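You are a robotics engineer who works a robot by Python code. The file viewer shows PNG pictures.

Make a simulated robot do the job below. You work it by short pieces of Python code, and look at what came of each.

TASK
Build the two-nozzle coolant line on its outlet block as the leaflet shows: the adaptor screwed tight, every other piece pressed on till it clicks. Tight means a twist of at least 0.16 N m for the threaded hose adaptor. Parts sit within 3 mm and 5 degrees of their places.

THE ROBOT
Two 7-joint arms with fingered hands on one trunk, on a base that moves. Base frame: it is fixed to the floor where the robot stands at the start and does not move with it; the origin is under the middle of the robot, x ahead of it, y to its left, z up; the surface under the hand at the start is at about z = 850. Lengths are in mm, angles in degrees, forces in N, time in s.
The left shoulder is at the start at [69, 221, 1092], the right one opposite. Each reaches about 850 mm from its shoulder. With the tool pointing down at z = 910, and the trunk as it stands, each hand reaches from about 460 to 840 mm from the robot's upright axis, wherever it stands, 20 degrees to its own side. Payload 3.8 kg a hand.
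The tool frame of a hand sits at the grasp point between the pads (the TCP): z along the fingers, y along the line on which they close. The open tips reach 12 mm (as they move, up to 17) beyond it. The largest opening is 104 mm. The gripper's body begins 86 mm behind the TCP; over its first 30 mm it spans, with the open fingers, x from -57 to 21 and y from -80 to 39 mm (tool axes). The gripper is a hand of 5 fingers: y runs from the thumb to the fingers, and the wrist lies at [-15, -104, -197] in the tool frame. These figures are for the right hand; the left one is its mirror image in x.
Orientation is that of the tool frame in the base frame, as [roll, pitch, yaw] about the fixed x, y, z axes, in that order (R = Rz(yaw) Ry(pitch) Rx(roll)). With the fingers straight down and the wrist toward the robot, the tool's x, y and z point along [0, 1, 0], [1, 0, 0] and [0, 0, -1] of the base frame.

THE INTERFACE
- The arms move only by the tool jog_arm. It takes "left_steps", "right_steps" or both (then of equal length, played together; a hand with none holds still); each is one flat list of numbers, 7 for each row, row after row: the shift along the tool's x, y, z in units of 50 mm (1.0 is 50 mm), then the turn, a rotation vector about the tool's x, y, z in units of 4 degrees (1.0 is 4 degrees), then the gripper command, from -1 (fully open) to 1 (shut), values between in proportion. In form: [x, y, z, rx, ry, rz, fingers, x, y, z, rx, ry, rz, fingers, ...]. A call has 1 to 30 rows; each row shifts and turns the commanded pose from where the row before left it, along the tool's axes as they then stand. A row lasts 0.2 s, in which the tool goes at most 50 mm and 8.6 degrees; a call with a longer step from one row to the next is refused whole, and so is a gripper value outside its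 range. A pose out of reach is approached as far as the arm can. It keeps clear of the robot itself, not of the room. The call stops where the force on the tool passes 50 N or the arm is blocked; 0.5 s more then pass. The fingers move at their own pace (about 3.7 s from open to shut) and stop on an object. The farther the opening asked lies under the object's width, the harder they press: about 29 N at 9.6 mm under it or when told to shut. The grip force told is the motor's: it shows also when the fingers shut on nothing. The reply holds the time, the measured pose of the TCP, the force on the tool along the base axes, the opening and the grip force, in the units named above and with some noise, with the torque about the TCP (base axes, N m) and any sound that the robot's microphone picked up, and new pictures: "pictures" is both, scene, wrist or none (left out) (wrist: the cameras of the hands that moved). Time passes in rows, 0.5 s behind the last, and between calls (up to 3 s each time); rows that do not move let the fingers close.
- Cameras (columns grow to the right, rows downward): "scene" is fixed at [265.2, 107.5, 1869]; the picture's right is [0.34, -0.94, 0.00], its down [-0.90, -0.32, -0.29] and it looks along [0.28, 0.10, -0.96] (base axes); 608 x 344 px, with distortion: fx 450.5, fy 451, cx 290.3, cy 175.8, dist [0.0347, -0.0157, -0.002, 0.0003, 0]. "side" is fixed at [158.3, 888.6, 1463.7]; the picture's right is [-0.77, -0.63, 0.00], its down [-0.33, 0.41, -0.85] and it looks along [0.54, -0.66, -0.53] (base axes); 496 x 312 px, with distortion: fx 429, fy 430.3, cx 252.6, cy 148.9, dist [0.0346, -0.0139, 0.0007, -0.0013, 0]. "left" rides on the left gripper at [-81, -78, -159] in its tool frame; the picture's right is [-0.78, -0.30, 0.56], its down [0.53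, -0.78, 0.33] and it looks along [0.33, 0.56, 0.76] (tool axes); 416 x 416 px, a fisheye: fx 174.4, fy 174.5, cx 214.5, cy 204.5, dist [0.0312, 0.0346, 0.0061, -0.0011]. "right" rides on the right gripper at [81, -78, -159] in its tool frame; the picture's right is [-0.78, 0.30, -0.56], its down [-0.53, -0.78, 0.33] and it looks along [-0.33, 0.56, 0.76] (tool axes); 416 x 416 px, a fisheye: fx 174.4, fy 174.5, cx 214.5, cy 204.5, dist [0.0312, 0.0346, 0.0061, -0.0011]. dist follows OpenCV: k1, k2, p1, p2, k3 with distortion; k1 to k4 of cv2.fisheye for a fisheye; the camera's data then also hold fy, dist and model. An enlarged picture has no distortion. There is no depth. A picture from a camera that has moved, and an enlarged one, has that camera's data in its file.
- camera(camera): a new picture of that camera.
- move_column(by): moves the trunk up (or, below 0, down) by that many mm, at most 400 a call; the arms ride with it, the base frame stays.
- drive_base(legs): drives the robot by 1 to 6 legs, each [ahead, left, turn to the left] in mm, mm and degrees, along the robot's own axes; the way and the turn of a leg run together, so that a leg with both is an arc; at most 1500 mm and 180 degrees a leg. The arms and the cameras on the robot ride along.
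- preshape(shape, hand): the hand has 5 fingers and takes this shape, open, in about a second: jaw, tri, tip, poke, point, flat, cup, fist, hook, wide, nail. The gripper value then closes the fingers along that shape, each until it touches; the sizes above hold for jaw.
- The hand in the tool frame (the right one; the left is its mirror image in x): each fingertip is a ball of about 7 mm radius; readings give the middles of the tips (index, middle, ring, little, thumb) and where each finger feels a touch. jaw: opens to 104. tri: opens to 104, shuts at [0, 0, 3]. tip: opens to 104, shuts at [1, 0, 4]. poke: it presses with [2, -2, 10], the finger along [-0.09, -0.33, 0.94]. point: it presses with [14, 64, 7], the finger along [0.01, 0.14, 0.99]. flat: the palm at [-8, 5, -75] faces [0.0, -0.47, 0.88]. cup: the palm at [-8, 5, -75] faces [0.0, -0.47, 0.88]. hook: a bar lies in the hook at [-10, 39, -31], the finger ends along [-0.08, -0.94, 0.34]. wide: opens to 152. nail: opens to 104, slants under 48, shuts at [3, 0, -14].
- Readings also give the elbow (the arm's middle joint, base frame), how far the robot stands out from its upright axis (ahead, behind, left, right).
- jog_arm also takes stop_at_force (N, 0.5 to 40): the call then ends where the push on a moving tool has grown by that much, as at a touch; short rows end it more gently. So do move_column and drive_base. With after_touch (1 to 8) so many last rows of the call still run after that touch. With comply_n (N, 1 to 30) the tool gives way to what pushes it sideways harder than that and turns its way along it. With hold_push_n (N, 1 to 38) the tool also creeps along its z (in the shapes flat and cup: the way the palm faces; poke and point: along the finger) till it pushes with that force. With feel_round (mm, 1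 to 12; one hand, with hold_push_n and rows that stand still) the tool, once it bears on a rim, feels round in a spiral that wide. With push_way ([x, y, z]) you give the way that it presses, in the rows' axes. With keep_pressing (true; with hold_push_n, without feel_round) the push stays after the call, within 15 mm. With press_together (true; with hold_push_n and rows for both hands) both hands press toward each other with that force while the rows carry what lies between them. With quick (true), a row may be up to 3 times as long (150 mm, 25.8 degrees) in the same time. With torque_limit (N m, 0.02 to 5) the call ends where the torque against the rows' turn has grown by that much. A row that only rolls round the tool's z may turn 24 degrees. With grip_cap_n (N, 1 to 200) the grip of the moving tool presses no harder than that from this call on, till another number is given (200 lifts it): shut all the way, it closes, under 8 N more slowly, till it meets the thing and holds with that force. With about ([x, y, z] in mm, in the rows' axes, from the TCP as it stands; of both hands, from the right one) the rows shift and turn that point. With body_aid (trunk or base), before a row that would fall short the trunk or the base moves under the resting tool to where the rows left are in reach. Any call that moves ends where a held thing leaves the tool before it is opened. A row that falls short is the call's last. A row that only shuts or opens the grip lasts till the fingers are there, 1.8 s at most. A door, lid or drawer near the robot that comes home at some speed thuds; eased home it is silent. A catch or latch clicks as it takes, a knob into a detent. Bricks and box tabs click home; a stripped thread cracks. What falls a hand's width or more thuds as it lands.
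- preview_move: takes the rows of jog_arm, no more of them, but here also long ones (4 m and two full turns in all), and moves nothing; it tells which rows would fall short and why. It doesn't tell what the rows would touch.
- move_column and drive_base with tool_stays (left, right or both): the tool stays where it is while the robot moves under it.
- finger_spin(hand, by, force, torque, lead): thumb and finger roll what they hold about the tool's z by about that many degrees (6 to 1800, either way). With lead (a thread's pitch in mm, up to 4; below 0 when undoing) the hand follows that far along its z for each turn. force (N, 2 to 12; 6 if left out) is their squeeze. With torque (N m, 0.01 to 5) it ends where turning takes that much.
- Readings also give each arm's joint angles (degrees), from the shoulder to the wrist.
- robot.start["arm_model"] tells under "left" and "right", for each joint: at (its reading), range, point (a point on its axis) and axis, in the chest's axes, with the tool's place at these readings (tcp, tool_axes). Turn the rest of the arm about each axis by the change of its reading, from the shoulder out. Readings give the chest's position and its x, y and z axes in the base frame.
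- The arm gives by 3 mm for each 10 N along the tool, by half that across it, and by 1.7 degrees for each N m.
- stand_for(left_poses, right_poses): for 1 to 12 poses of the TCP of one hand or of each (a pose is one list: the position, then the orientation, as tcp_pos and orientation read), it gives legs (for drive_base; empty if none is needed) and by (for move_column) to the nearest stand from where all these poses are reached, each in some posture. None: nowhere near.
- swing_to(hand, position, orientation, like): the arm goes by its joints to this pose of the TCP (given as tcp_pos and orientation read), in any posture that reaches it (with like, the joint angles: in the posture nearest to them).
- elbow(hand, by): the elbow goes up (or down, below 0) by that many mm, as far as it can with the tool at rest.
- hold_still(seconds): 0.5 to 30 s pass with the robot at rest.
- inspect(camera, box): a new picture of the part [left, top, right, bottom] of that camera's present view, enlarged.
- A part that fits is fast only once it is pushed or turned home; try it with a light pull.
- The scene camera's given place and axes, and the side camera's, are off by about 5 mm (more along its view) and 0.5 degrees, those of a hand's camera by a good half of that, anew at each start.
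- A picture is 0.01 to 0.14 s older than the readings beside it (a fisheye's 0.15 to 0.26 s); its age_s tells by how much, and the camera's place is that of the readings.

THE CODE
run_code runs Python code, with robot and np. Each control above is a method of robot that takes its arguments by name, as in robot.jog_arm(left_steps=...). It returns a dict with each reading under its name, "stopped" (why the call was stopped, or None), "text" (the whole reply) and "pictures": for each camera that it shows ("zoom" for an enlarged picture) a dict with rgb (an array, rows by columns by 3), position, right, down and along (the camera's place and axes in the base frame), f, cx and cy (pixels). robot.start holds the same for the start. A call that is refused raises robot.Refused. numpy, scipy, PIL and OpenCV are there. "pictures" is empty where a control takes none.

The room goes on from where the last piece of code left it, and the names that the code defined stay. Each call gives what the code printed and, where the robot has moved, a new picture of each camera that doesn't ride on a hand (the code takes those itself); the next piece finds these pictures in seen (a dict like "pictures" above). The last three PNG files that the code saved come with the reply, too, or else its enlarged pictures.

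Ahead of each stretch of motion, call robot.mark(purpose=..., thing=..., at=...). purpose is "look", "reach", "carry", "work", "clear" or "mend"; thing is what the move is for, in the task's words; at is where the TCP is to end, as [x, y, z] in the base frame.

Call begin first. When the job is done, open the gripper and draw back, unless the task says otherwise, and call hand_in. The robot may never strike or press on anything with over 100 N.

Request:
begin()

```text
The code runs in /workdir/runs/start0.
t: 0.0
left_tcp_pos: [386.6, 366.2, 1116.6]
left_orientation: [180.0, 0.0, 90.0]
left_ft_force: [0.2, 0.2, 0.4]
left_wrist_torque: [-0.03, -0.02, 0.0]
left_finger_gap: 103.6
left_gripper_force: 0.2
left_shape: jaw
left_fingertips: [[-6.6, 57.6, 3.2], [10.8, 58.4, 4.4], [28.1, 59.6, 0.6], [43.6, 57.5, -18.5], [-0.5, -59.5, 2.1]]
left_joint angles: [32.1, 80.6, 29.9, 123.3, 89.5, -105.7, 29.5]
left_elbow: [102.1, 516.1, 1069.0]
right_tcp_pos: [557.6, -6.1, 1125.0]
right_orientation: [-180.0, -0.1, 90.1]
right_ft_force: [0.3, 0.0, -0.6]
right_wrist_torque: [0.0, 0.02, -0.01]
right_finger_gap: 103.6
right_gripper_force: 0.1
right_shape: jaw
right_fingertips: [[5.7, 57.6, 2.7], [-11.1, 59.1, 4.1], [-27.6, 58.6, -0.8], [-43.3, 57.8, -18.7], [1.0, -59.0, 1.5]]
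right_joint angles: [114.9, 19.0, -67.1, 87.1, -113.9, 102.3, -119.1]
right_elbow: [342.8, -291.4, 1167.5]
trunk travel left (down, up): [-175.0, 281.0]
robot x, y, heading: [1.6, -1.3, 0.3]
stands out: [634.0, 316.0, 582.0, 364.0]
chest position: [30.3, -0.4, 1100.5]
chest axes: [[0.9786, 0.0, -0.2056], [0.0, 1.0, -0.0001], [0.2056, 0.0001, 0.9786]]
at 0 s; pictures: scene, side
```

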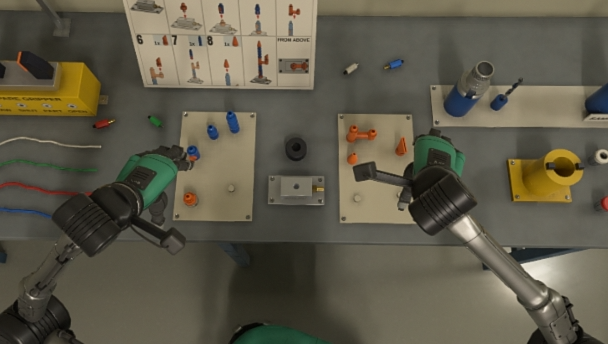

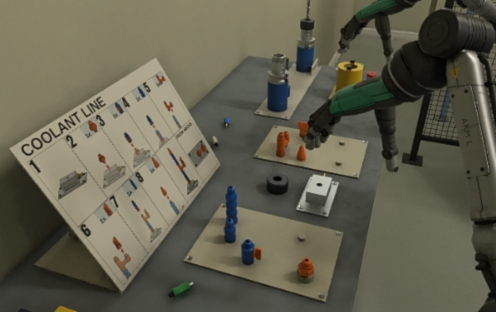

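```python
from PIL import Image
import cv2
def save(r,name,key='zoom'):
    Image.fromarray(r['pictures'][key]['rgb']).save(name)
r=robot.inspect(camera='side',box=[0,50,230,300]); save(r,'a.png')
print(r['text']); print({k:v for k,v in r['pictures']['zoom'].items() if k!='rgb'}, r['pictures']['zoom']['rgb'].shape)
r=robot.inspect(camera='scene',box=[120,0,325,95]); save(r,'b.png')
r=robot.inspect(camera='scene',box=[165,95,425,235]); save(r,'c.png')
print(robot.start.keys()); print(robot.start['arm_model'])
```

```text
1.26 times; it has an f, cx and cy of its own
{'position': array([ 158.3,  888.6, 1463.7]), 'right': array([-0.7746, -0.6324,  0.    ]), 'down': array([-0.3347,  0.4099, -0.8485]), 'along': array([ 0.5366, -0.6573, -0.5291]), 'f': 538.4, 'cx': 324.3, 'cy': 123.4, 'age_s': 0.028} (312, 496, 3)
dict_keys(['stopped', 'text', 't', 'left_tcp_pos', 'left_orientation', 'left_ft_force', 'left_wrist_torque', 'left_finger_gap', 'left_gripper_force', 'left_shape', 'left_fingertips', 'left_joint angles', 'left_elbow', 'right_tcp_pos', 'right_orientation', 'right_ft_force', 'right_wrist_torque', 'right_finger_gap', 'right_gripper_force', 'right_shape', 'right_fingertips', 'right_joint angles', 'right_elbow', 'trunk travel left (down, up)', 'robot x, y, heading', 'stands out', 'chest position', 'chest axes', 'pictures', 'arm_model'])
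{'left': {'at': [32.15, 80.63, 29.85, 123.3, 89.48, -105.68, 29.5], 'range': [[-66.0, 170.0], [-23.0, 147.0], [-147.0, 147.0], [2.0, 144.0], [-164.0, 164.0], [-115.0, 115.0], [-172.0, 172.0]], 'point': [[39.7, 152.0, 0.2], [39.7, 221.0, 0.2], [47.2, 307.4, -11.8], [78.9, 511.5, -14.0], [125.2, 487.5, 81.7], [202.8, 381.7, 262.1], [244.2, 381.7, 226.0]], 'axis': [[0.0, -1.0, -0.0001], [0.8465, 0.0, 0.5323], [-0.0866, -0.9867, 0.1377], [0.8769, -0.1411, -0.4595], [-0.3476, 0.4741, -0.8089], [-0.3241, -0.8703, -0.3708], [-0.7531, 0.0002, 0.6579]], 'slides': [False, False, False, False, False, False, False], 'tcp': [345.5, 366.7, 90.6], 'tool_axes': [[0.0002, 1.0, -0.0001], [0.9786, -0.0002, 0.2056], [0.2056, -0.0001, -0.9786]]}, 'right': {'at': [114.88, 18.99, -67.15, 87.12, -113.87, 102.32, -119.06], 'range': [[-66.0, 170.0], [-23.0, 147.0], [-147.0, 147.0], [2.0, 144.0], [-164.0, 164.0], [-115.0, 115.0], [-172.0, 172.0]], 'point': [[39.7, -152.2, 0.2], [39.7, -221.2, 0.2], [114.8, -249.7, 35.1], [293.3, -290.5, 130.6], [334.4, -211.8, 193.9], [368.2, -21.3, 305.0], [409.6, -21.3, 268.8]], 'axis': [[0.0, -1.0, -0.0001], [0.421, 0.0001, -0.9071], [0.8577, -0.3254, 0.3981], [-0.5026, -0.3673, 0.7826], [0.1514, 0.8539, 0.498], [-0.575, 0.4858, -0.6583], [0.7532, 0.0002, -0.6578]], 'slides': [False, False, False, False, False, False, False], 'tcp': [510.9, -6.3, 133.4], 'tool_axes': [[-0.0001, 1.0, 0.0002], [0.9786, 0.0001, 0.2057], [0.2057, 0.0002, -0.9786]]}}
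at 0 s; pictures: a.png, b.png, c.png
```

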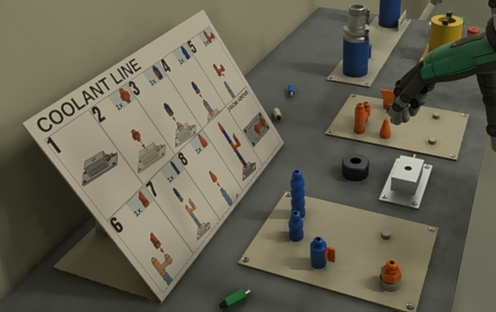

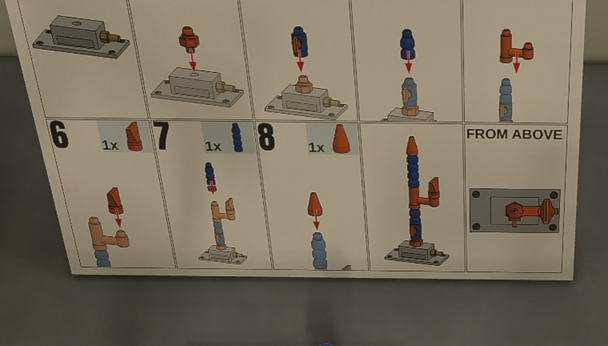

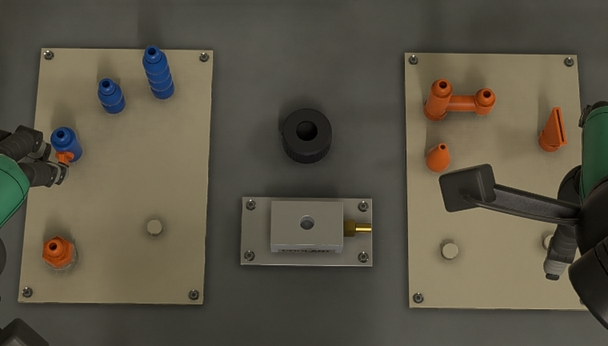

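```python
def zoom(cam,box,name=None,scale=1):
    r=robot.inspect(camera=cam,box=box); p=r['pictures']['zoom']
    if name:
        im=Image.fromarray(p['rgb'])
        if scale!=1: im=im.resize((int(im.width*scale),int(im.height*scale)),Image.LANCZOS)
        im.save(name)
    return p
def grid(ps,name,cols=2,scale=1):
    ims=[p['rgb'] if isinstance(p,dict) else p for p in ps]
    h=max(i.shape[0] for i in ims); w=max(i.shape[1] for i in ims)
    rows=(len(ims)+cols-1)//cols
    G=np.zeros((rows*h,cols*w,3),np.uint8)
    for k,i in enumerate(ims):
        G[(k//cols)*h:(k//cols)*h+i.shape[0],(k%cols)*w:(k%cols)*w+i.shape[1]]=i
    im=Image.fromarray(G)
    if scale!=1: im=im.resize((int(im.width*scale),int(im.height*scale)),Image.LANCZOS)
    im.save(name)
zoom('scene',[235,36,320,90],'a.png',2)
zoom('scene',[165,0,245,45],'b.png',2)
zoom('scene',[240,0,320,45],'c.png',2)
```

```text
at 0 s; pictures: a.png, b.png, c.png
```

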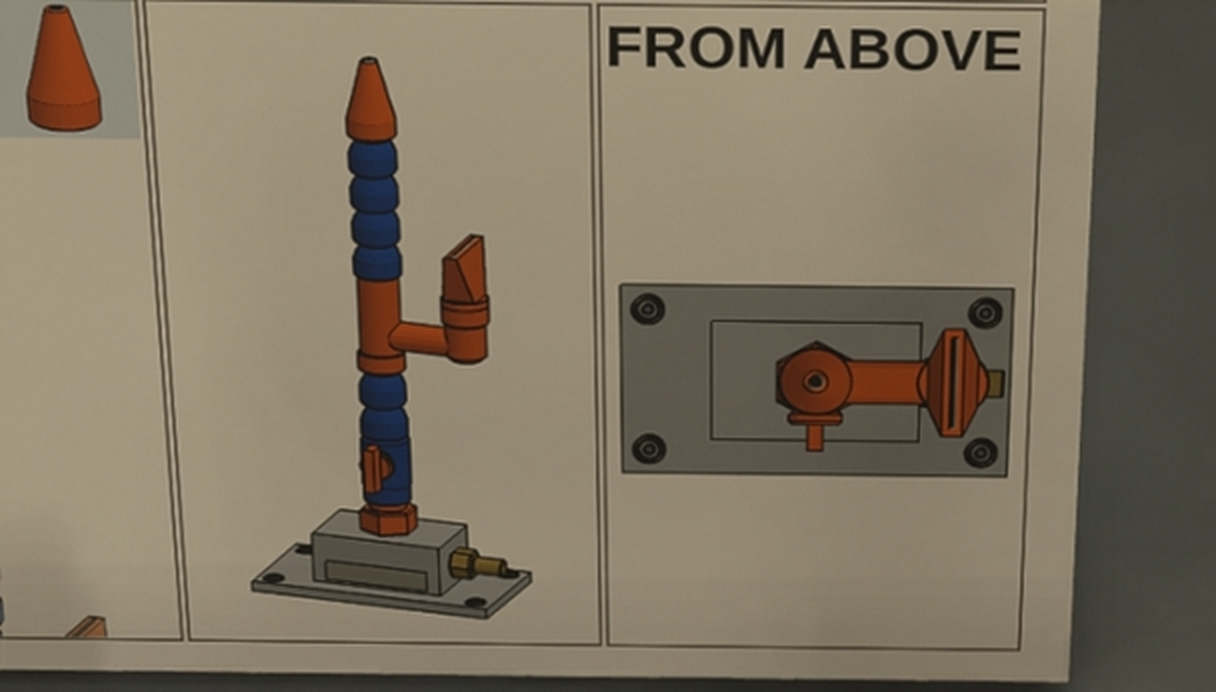

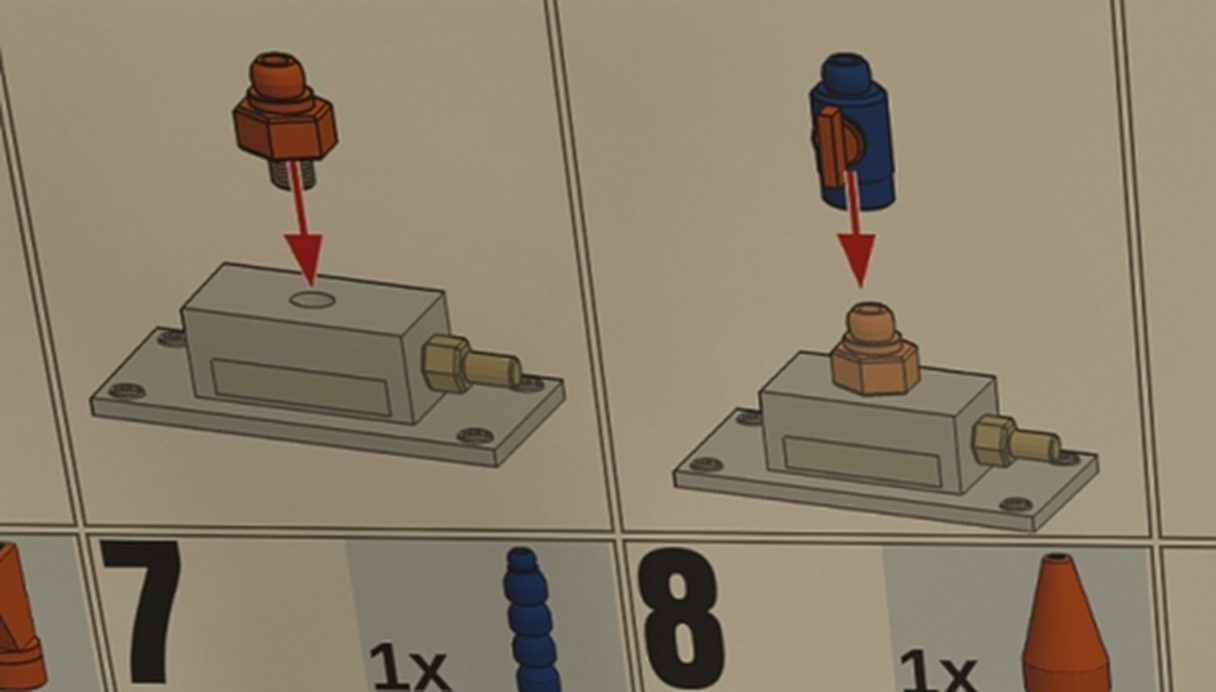

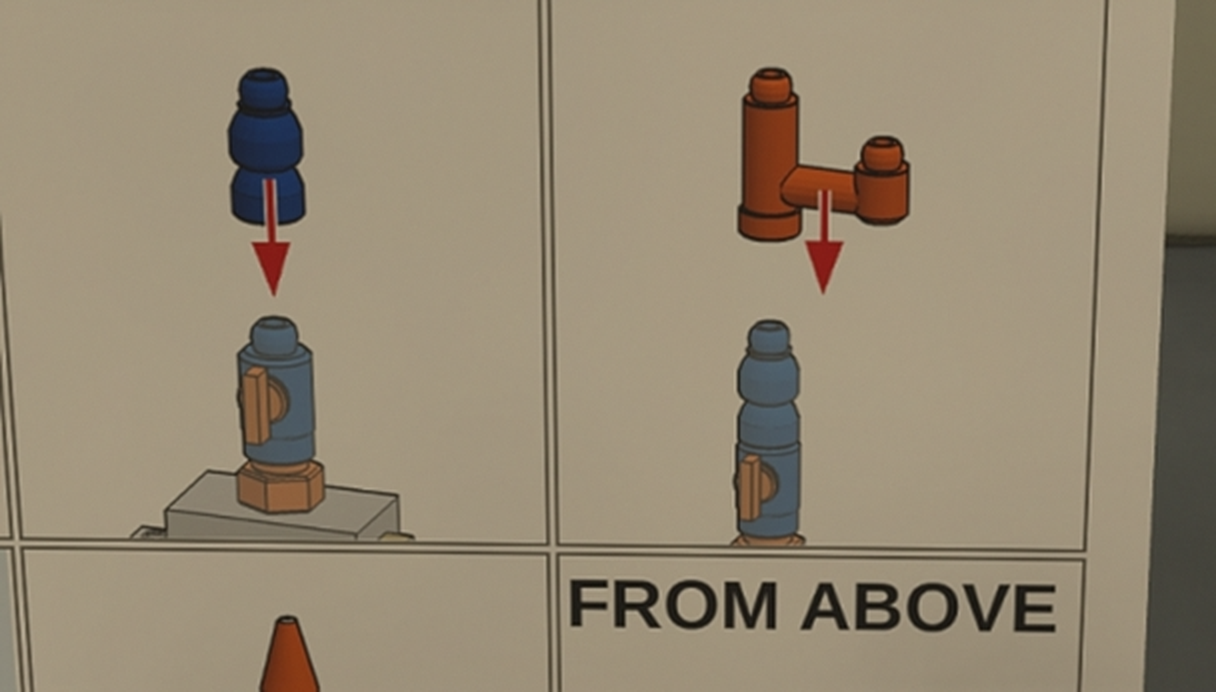

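```python
zoom('scene',[130,33,235,90],'a.png',2)
zoom('side',[15,100,135,210],'b.png',2)
zoom('side',[100,55,225,200],'c.png',2)
```

```text
at 0 s; pictures: a.png, b.png, c.png
```

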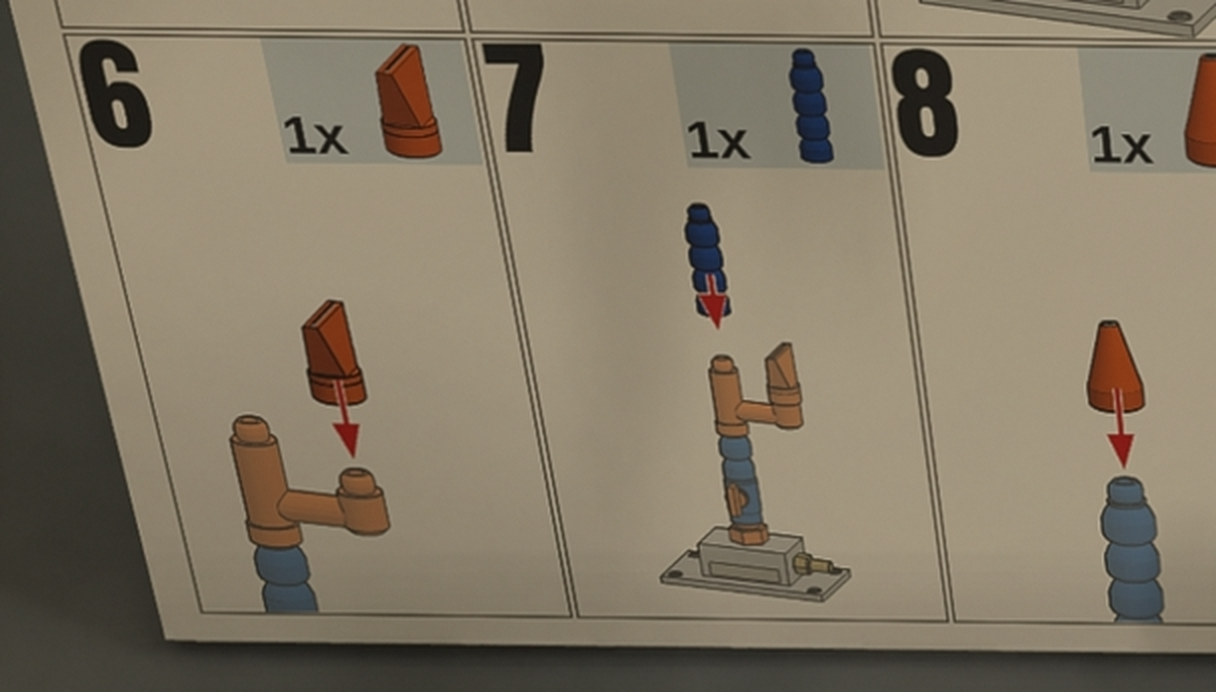

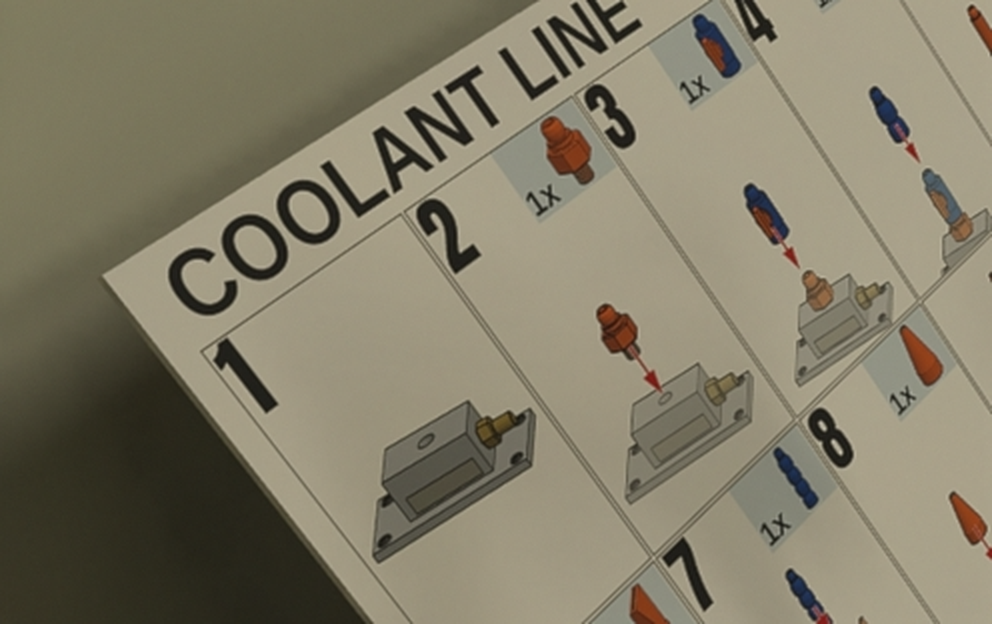

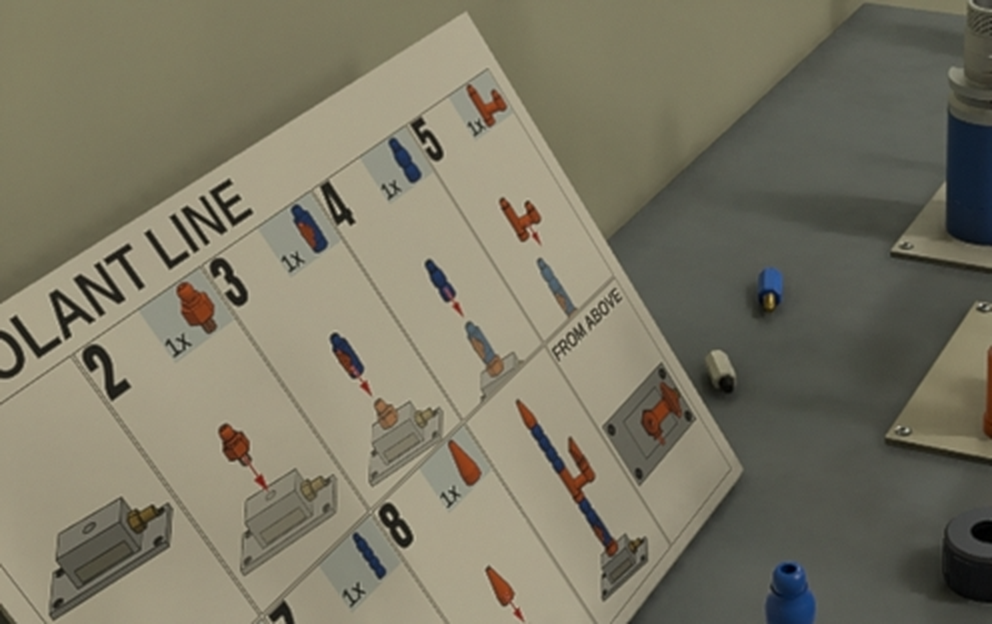

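```python
Z={}
Z['sL']=zoom('scene',[165,105,265,165],'a.png',2)
Z['sL2']=zoom('scene',[165,168,265,226],'b.png',2)
Z['sB']=zoom('scene',[246,154,346,212],'c.png',2)
for k in Z: print(k,{a:b for a,b in Z[k].items() if a!='rgb'})
```

```text
sL {'position': array([ 265.2,  107.5, 1869. ]), 'right': array([ 0.3373, -0.9414,  0.    ]), 'down': array([-0.8997, -0.3224, -0.2945]), 'along': array([ 0.2772,  0.0993, -0.9557]), 'f': 2597.0, 'cx': 737.0, 'cy': 407.0, 'age_s': 0.017}
sL2 {'position': array([ 265.2,  107.5, 1869. ]), 'right': array([ 0.3373, -0.9414,  0.    ]), 'down': array([-0.8997, -0.3224, -0.2945]), 'along': array([ 0.2772,  0.0993, -0.9557]), 'f': 2686.7, 'cx': 751.9, 'cy': 46.1, 'age_s': 0.017}
sB {'position': array([ 265.2,  107.5, 1869. ]), 'right': array([ 0.3373, -0.9414,  0.    ]), 'down': array([-0.8997, -0.3224, -0.2945]), 'along': array([ 0.2772,  0.0993, -0.9557]), 'f': 2686.7, 'cx': 269.8, 'cy': 129.7, 'age_s': 0.017}
at 0 s; pictures: a.png, b.png, c.png
```

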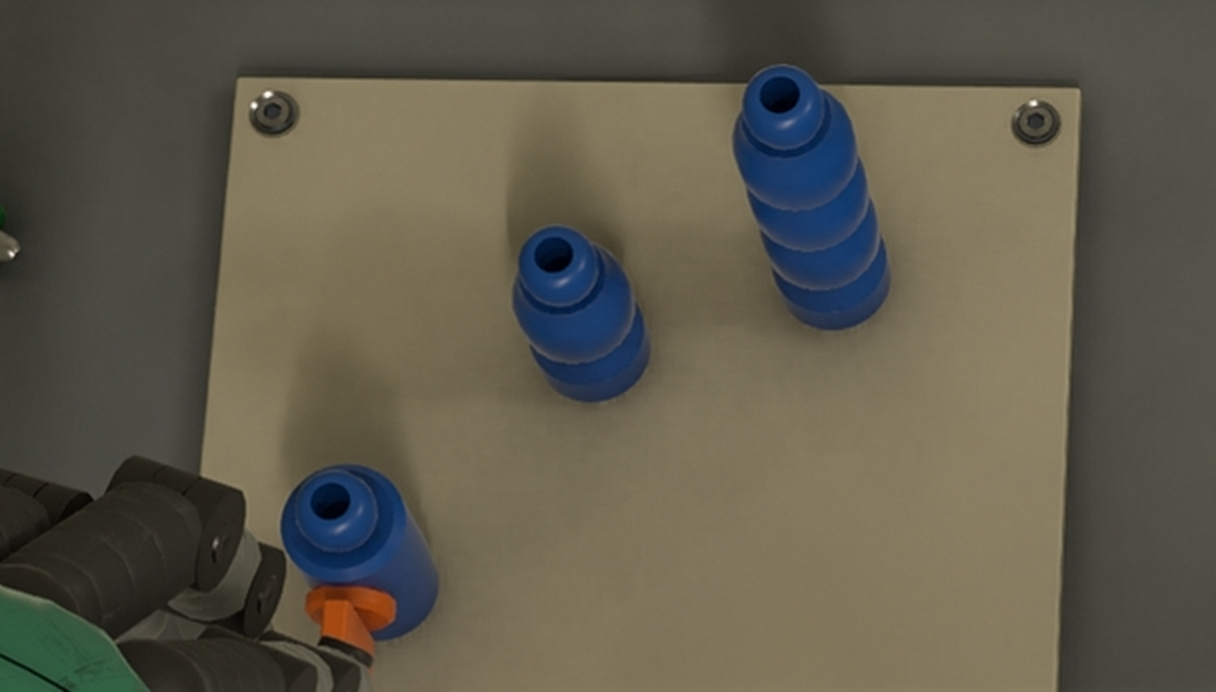

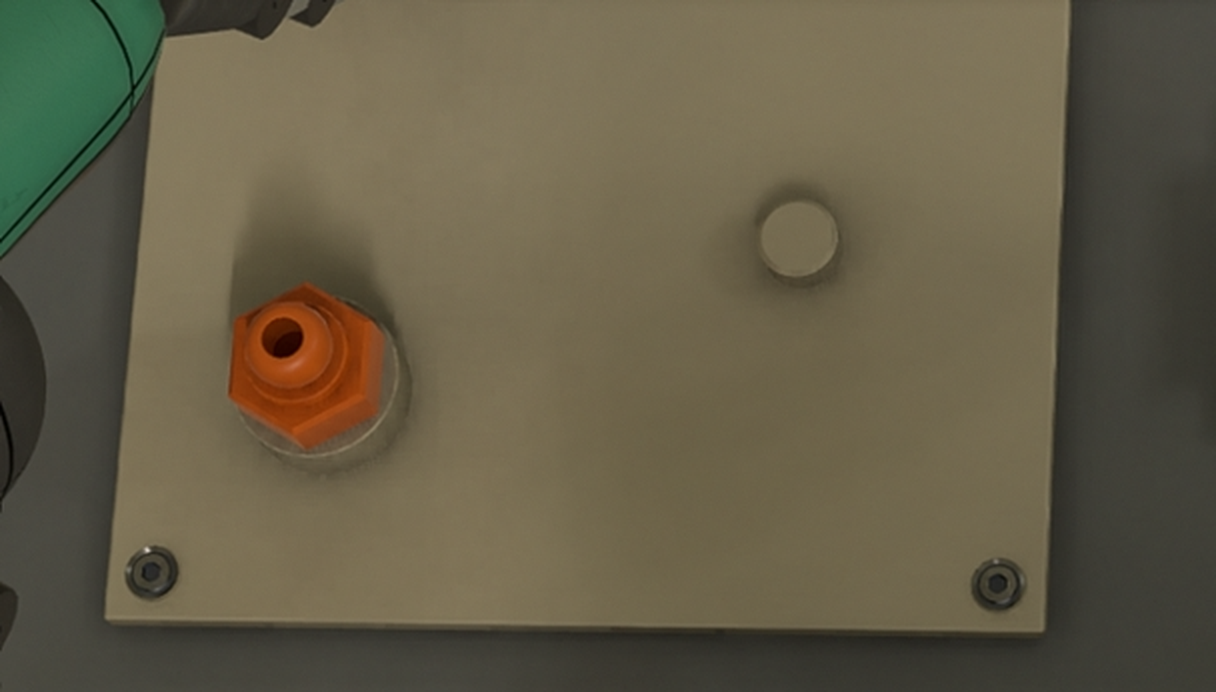

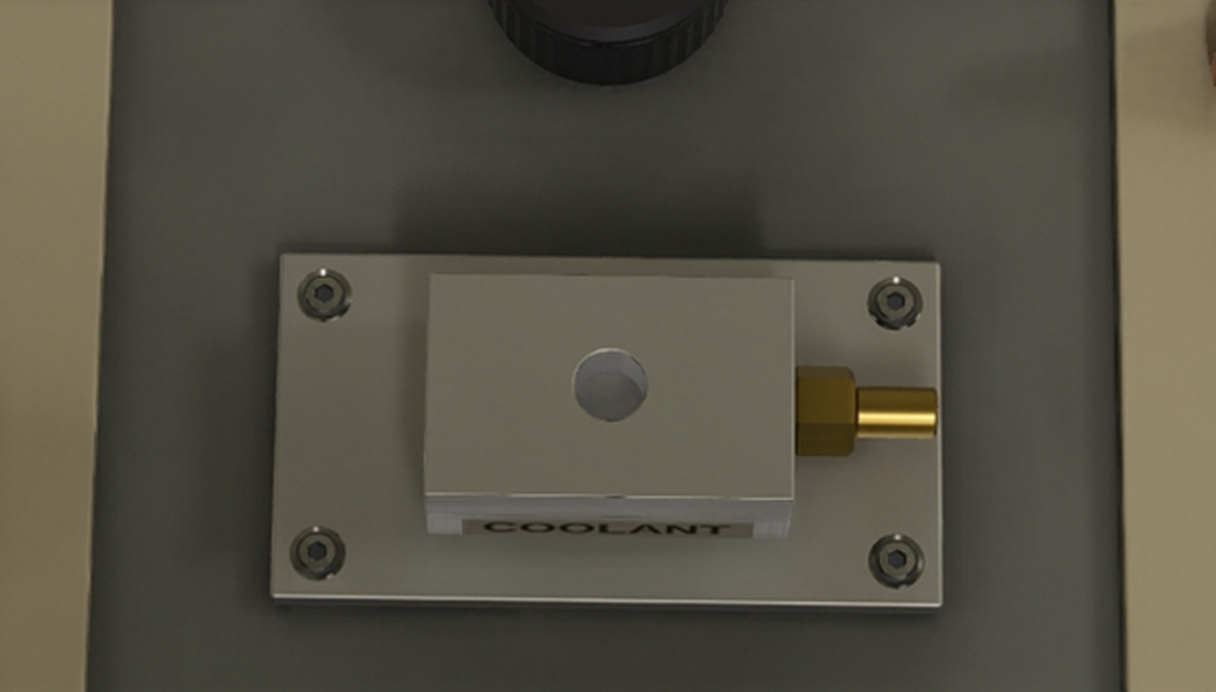

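```python
Z['dL']=zoom('side',[190,180,300,270],'a.png',2)
Z['dL2']=zoom('side',[262,228,352,305],'b.png',2)
Z['dB']=zoom('side',[262,165,346,220],'c.png',2)
```

```text
at 0 s; pictures: a.png, b.png, c.png
```

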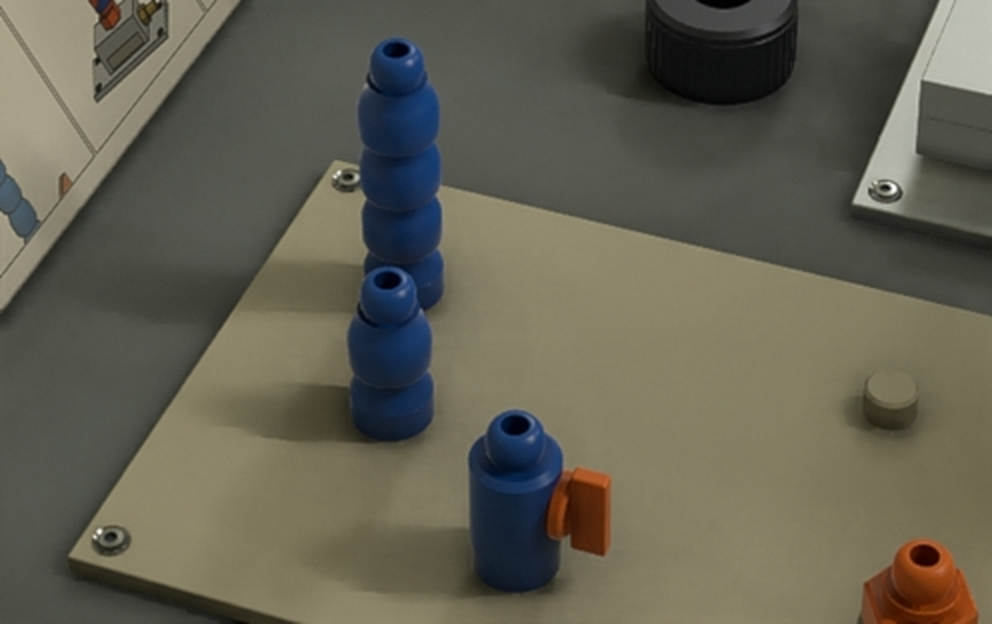

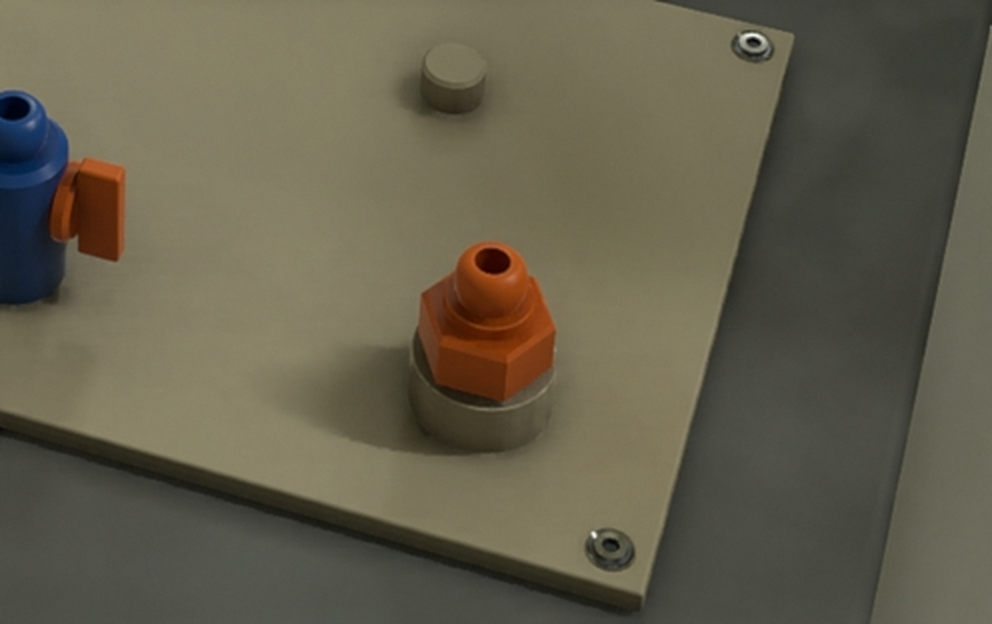

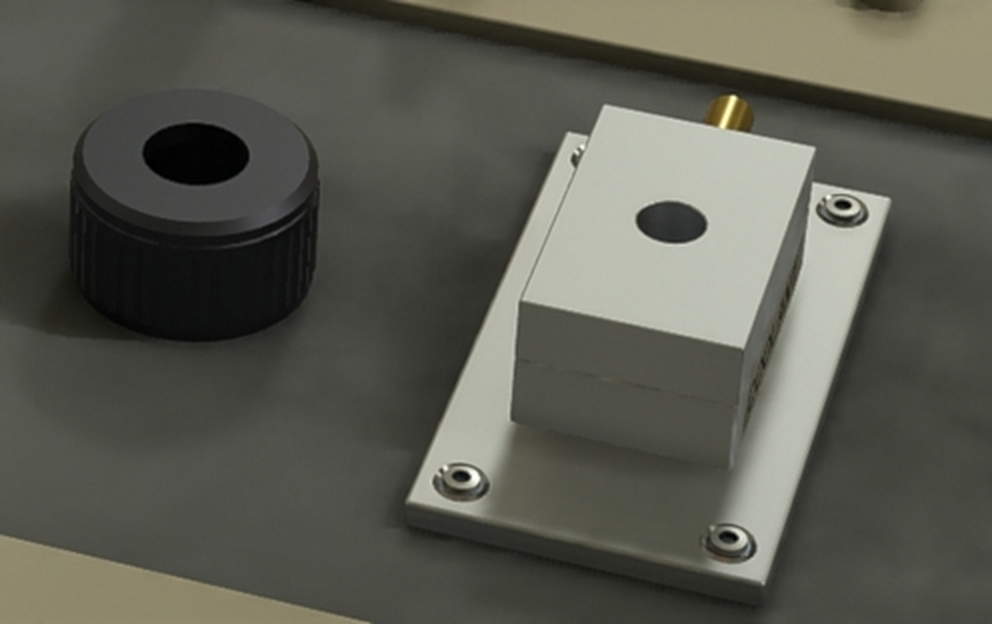

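```python
Z['sR']=zoom('scene',[325,110,425,170],'a.png',2)
Z['dR']=zoom('side',[250,112,334,168],'b.png',2)
Z['sR2']=zoom('scene',[325,170,425,230],'c.png',2)
```

```text
at 0 s; pictures: a.png, b.png, c.png
```

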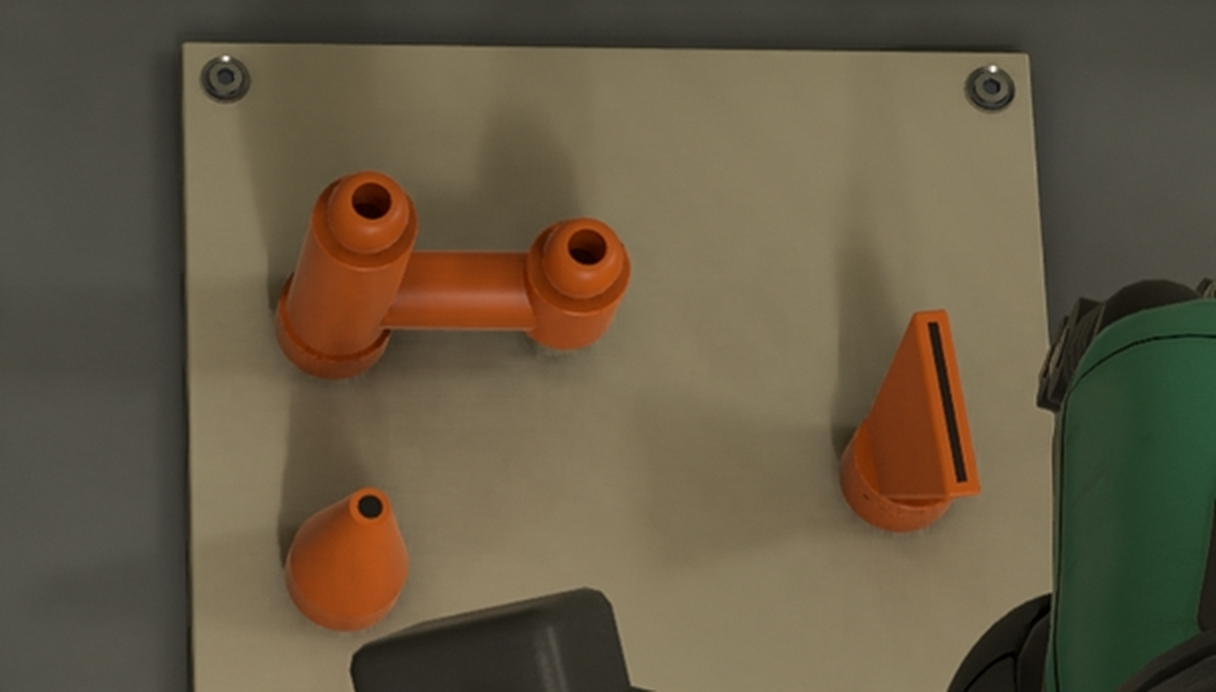

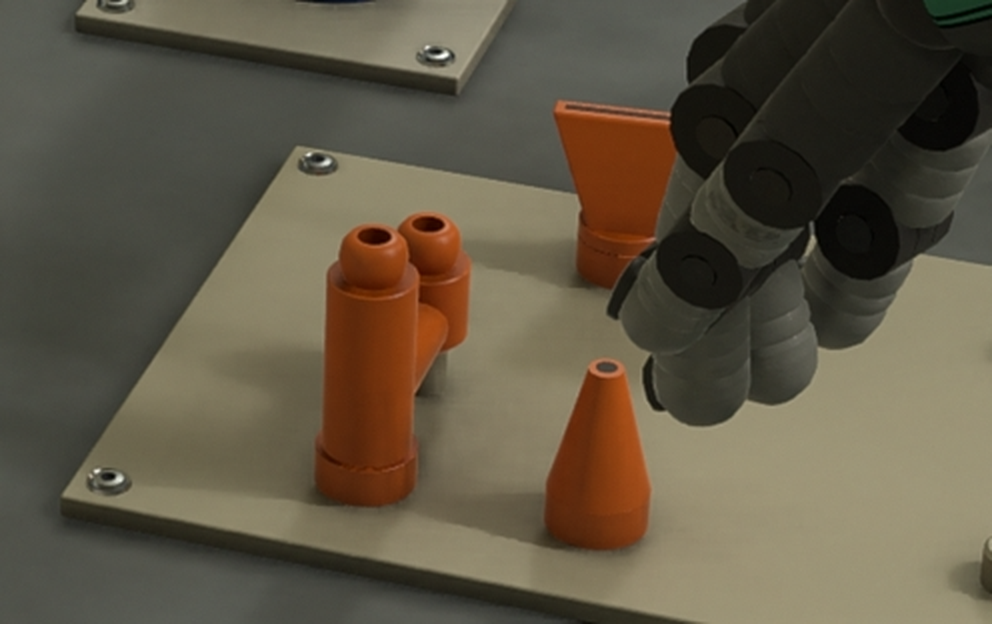

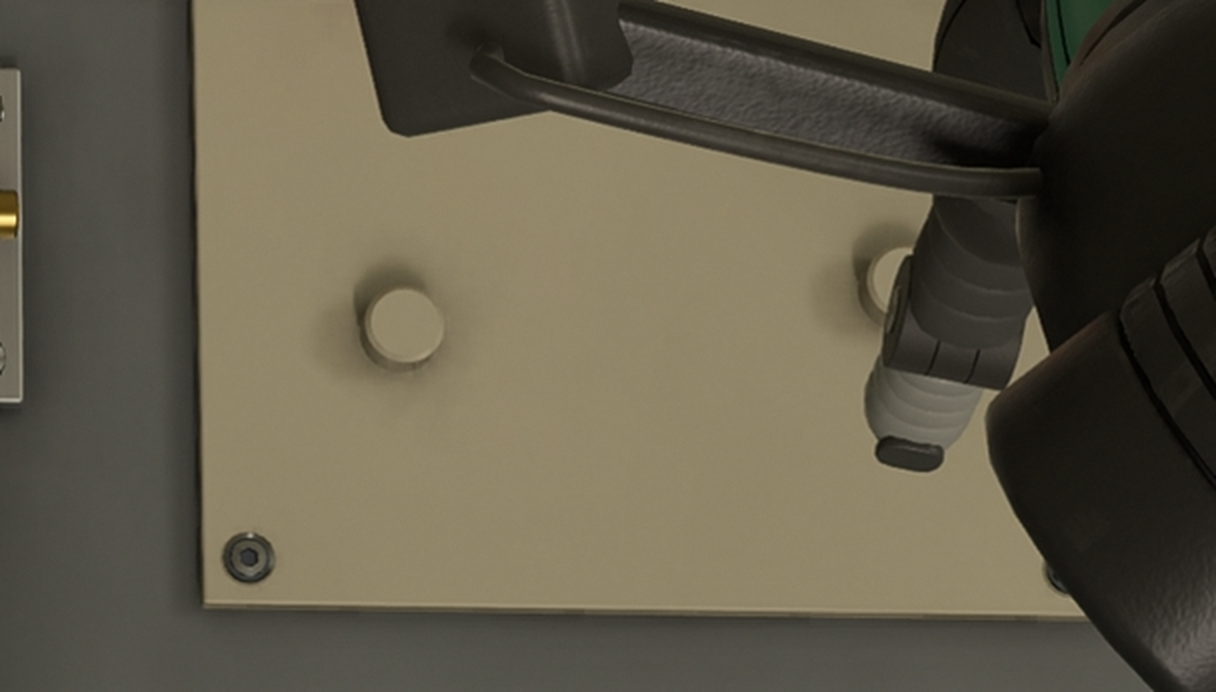

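```python
np.set_printoptions(precision=2,suppress=True,linewidth=160)
def ray(p,u,v,s=1):
    u=(u+0.5)/s-0.5; v=(v+0.5)/s-0.5
    d=p['along']+p['right']*(u-p['cx'])/p['f']+p['down']*(v-p['cy'])/p['f']
    return np.array(p['position'],float),d/np.linalg.norm(d)
def tri(*rays):
    A=np.zeros((3,3));b=np.zeros(3)
    for o,d in rays:
        M=np.eye(3)-np.outer(d,d);A+=M;b+=M@o
    X=np.linalg.solve(A,b)
    return X,[round(float(np.linalg.norm(np.cross(X-o,d))),2) for o,d in rays]
def onz(r,z):
    o,d=r; return o+d*(z-o[2])/d[2]
def proj(p,X,s=1):
    d=np.array(X)-p['position']; z=d@p['along']
    return (np.array([p['cx']+p['f']*(d@p['right'])/z,p['cy']+p['f']*(d@p['down'])/z]).T+0.5)*s-0.5
obs={
'hole':(('sB',610,384),('dB',671,222)),
'blk_FL':(('sB',425,493),('dB',744,349)),
'blk_BL':(('sB',431,274),('dB',521,301)),
'blk_BR':(('sB',794,279),('dB',604,105)),
'blk_FR':(('sB',793,499),('dB',816,146)),
'bscr_BL':(('sB',324,292),('dB',461,476)),
'bscr_FL':(('sB',317,551),('dB',731,537)),
'bscr_FR':(('sB',897,559),('dB',843,205)),
'adapt':(('sL2',282,337),('dL2',492,261)),
'valve':(('sL',329,501),('dL',516,425)),
'short':(('sL',553,254),('dL',388,280)),
'long':(('sL',779,95),('dL',396,50)),
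'tee':(('sR',371,200),('dR',374,236)),
'tee2':(('sR',587,246),('dR',428,224)),
'cone':(('sR',370,506),('dR',607,368)),
'Lscr_BL':(('sL',273,111),('dL',111,537)),
'Lscr_BR':(('sL',1036,121),('dL',347,177)),
'Lscr_FL':(('sL2',151,572),('dL2',610,544)),
'Lscr_FR':(('sL2',998,583),('dL2',753,42)),
'Lpeg':(('sL2',799,237),('dL2',455,64)),
'Rscr_BL':(('sR',226,77),('dR',108,477)),
'Rscr_BR':(('sR',991,87),('dR',317,160)),
'Lcor_FL':(('sL2',106,619),('dL2',642,596)),
'Lcor_BL':(('sL',238,77),('dL',70,557)),
'Rcor_BL':(('sR',183,43),('dR',62,497)),
'Rcor_BR':(('sR',1028,54),('dR',297,146)),
'flat_B':(('sR',930,312),('dR',557,104)),
}
P={}
for k,(a,b) in obs.items():
    X,e=tri(ray(Z[a[0]],a[1],a[2],2),ray(Z[b[0]],b[1],b[2],2)); P[k]=X; print(k,X,e)
l=robot.camera(camera='left');r=robot.camera(camera='right')
grid([l['pictures']['left'],r['pictures']['right']],'a.png',2,2)
print({a:b for a,b in l['pictures']['left'].items() if a!='rgb'})
zoom('scene',[270,130,322,166],'b.png',1)
```

```text
hole [533.48 189.38 882.97] [1.1, 1.1]
blk_FL [501.34 215.19 882.83] [0.98, 0.98]
blk_BL [542.79 229.14 882.4 ] [1.16, 1.16]
blk_BR [565.45 163.23 882.61] [1.32, 1.32]
blk_FR [523.88 149.19 883.41] [1.26, 1.26]
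bscr_BL [540.03 251.18 854.23] [1.12, 1.12]
bscr_FL [490.01 234.01 854.57] [0.92, 0.92]
bscr_FR [526.84 127.48 854.73] [1.29, 1.29]
adapt [426.42 408.2  894.52] [0.78, 0.78]
valve [531.13 444.27 902.38] [0.96, 0.96]
short [595.27 423.03 902.35] [1.08, 1.08]
long [627.6  381.47 942.78] [1.31, 1.31]
tee [699.93 108.51 919.34] [1.57, 1.57]
tee2 [715.05  64.48 897.54] [1.63, 1.63]
cone [647.76  88.97 895.1 ] [1.45, 1.45]
Lscr_BL [622.66 508.48 852.5 ] [1.14, 1.14]
Lscr_BR [675.7  354.1  853.25] [1.64, 1.64]
Lscr_FL [381.8  425.79 853.78] [0.83, 0.83]
Lscr_FR [434.83 271.51 854.49] [1.01, 1.01]
Lpeg [484.38 331.75 861.57] [0.93, 0.93]
Rscr_BL [746.77 146.2  853.63] [1.75, 1.75]
Rscr_BR [799.65  -7.89 854.08] [2.05, 2.05]
Lcor_FL [370.63 431.   851.05] [0.7, 0.7]
Lcor_BL [627.89 519.43 850.42] [0.86, 0.86]
Rcor_BL [751.95 157.3  851.6 ] [1.52, 1.52]
Rcor_BR [810.58 -13.58 852.14] [1.87, 1.87]
flat_B [724.66  -4.49 897.81] [1.84, 1.84]
{'position': array([ 308. ,  284.9, 1276.3]), 'right': array([-0.3 , -0.78, -0.56]), 'down': array([-0.78,  0.54, -0.33]), 'along': array([ 0.56,  0.33, -0.76]), 'f': 174.4, 'cx': 214.5, 'cy': 204.5, 'fy': 174.5, 'dist': array([ 0.03,  0.03,  0.01, -0.  ]), 'model': 'fisheye', 'age_s': 0.25}
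at 0 s; pictures: a.png, b.png
```

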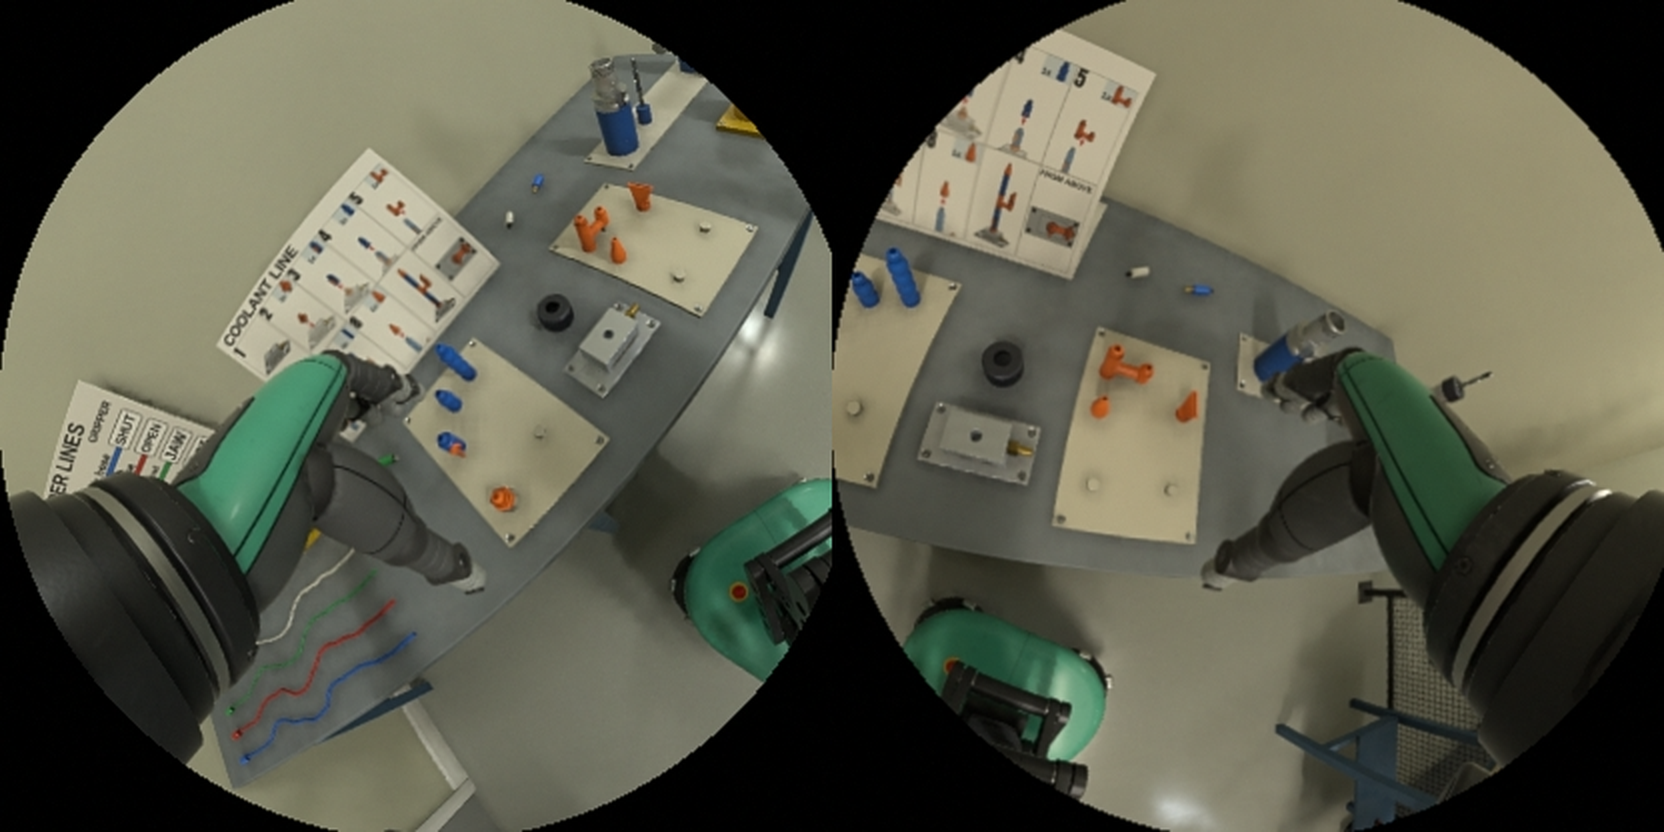

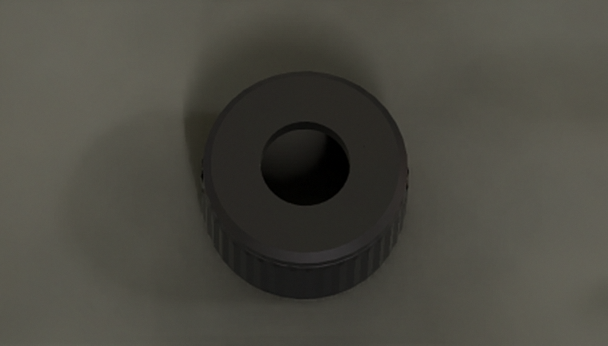

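```python
Z['l0_L']=zoom('left',[195,160,315,280],'a.png',2)
Z['l0_B']=zoom('left',[265,85,385,205],'b.png',2)
Z['r0_B']=zoom('right',[35,170,115,250],'c.png',2)
for k in ['l0_L','l0_B','r0_B']: print(k,{a:(b.tolist() if hasattr(b,'tolist') else b) for a,b in Z[k].items() if a!='rgb'},Z[k]['rgb'].shape)
print({a:(b.tolist() if hasattr(b,'tolist') else b) for a,b in l['pictures']['left'].items() if a!='rgb'})
print(l.keys())
```

```text
l0_L {'position': [308.0, 284.9, 1276.3], 'right': [-0.2969, -0.7759, -0.5565], 'down': [-0.7767, 0.5353, -0.3321], 'along': [0.5557, 0.3337, -0.7615], 'f': 521.6, 'cx': 61.9, 'cy': 150.2, 'age_s': 0.25} (416, 416, 3)
l0_B {'position': [308.0, 284.9, 1276.3], 'right': [-0.2969, -0.7759, -0.5565], 'down': [-0.7767, 0.5353, -0.3321], 'along': [0.5557, 0.3337, -0.7615], 'f': 325.8, 'cx': -96.9, 'cy': 386.8, 'age_s': 0.25} (416, 416, 3)
r0_B {'position': [479.3, 74.3, 1283.6], 'right': [0.2969, -0.7756, 0.5571], 'down': [-0.7757, -0.5362, -0.333], 'along': [0.5569, -0.3333, -0.7608], 'f': 486.5, 'cx': 723.0, 'cy': 185.0, 'age_s': 0.227} (416, 416, 3)
{'position': [308.0, 284.9, 1276.3], 'right': [-0.2969, -0.7759, -0.5565], 'down': [-0.7767, 0.5353, -0.3321], 'along': [0.5557, 0.3337, -0.7615], 'f': 174.4, 'cx': 214.5, 'cy': 204.5, 'fy': 174.5, 'dist': [0.0312, 0.0346, 0.0061, -0.0011], 'model': 'fisheye', 'age_s': 0.25}
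dict_keys(['stopped', 'text', 'taken', 'pictures'])
at 0 s; pictures: a.png, b.png, c.png
```

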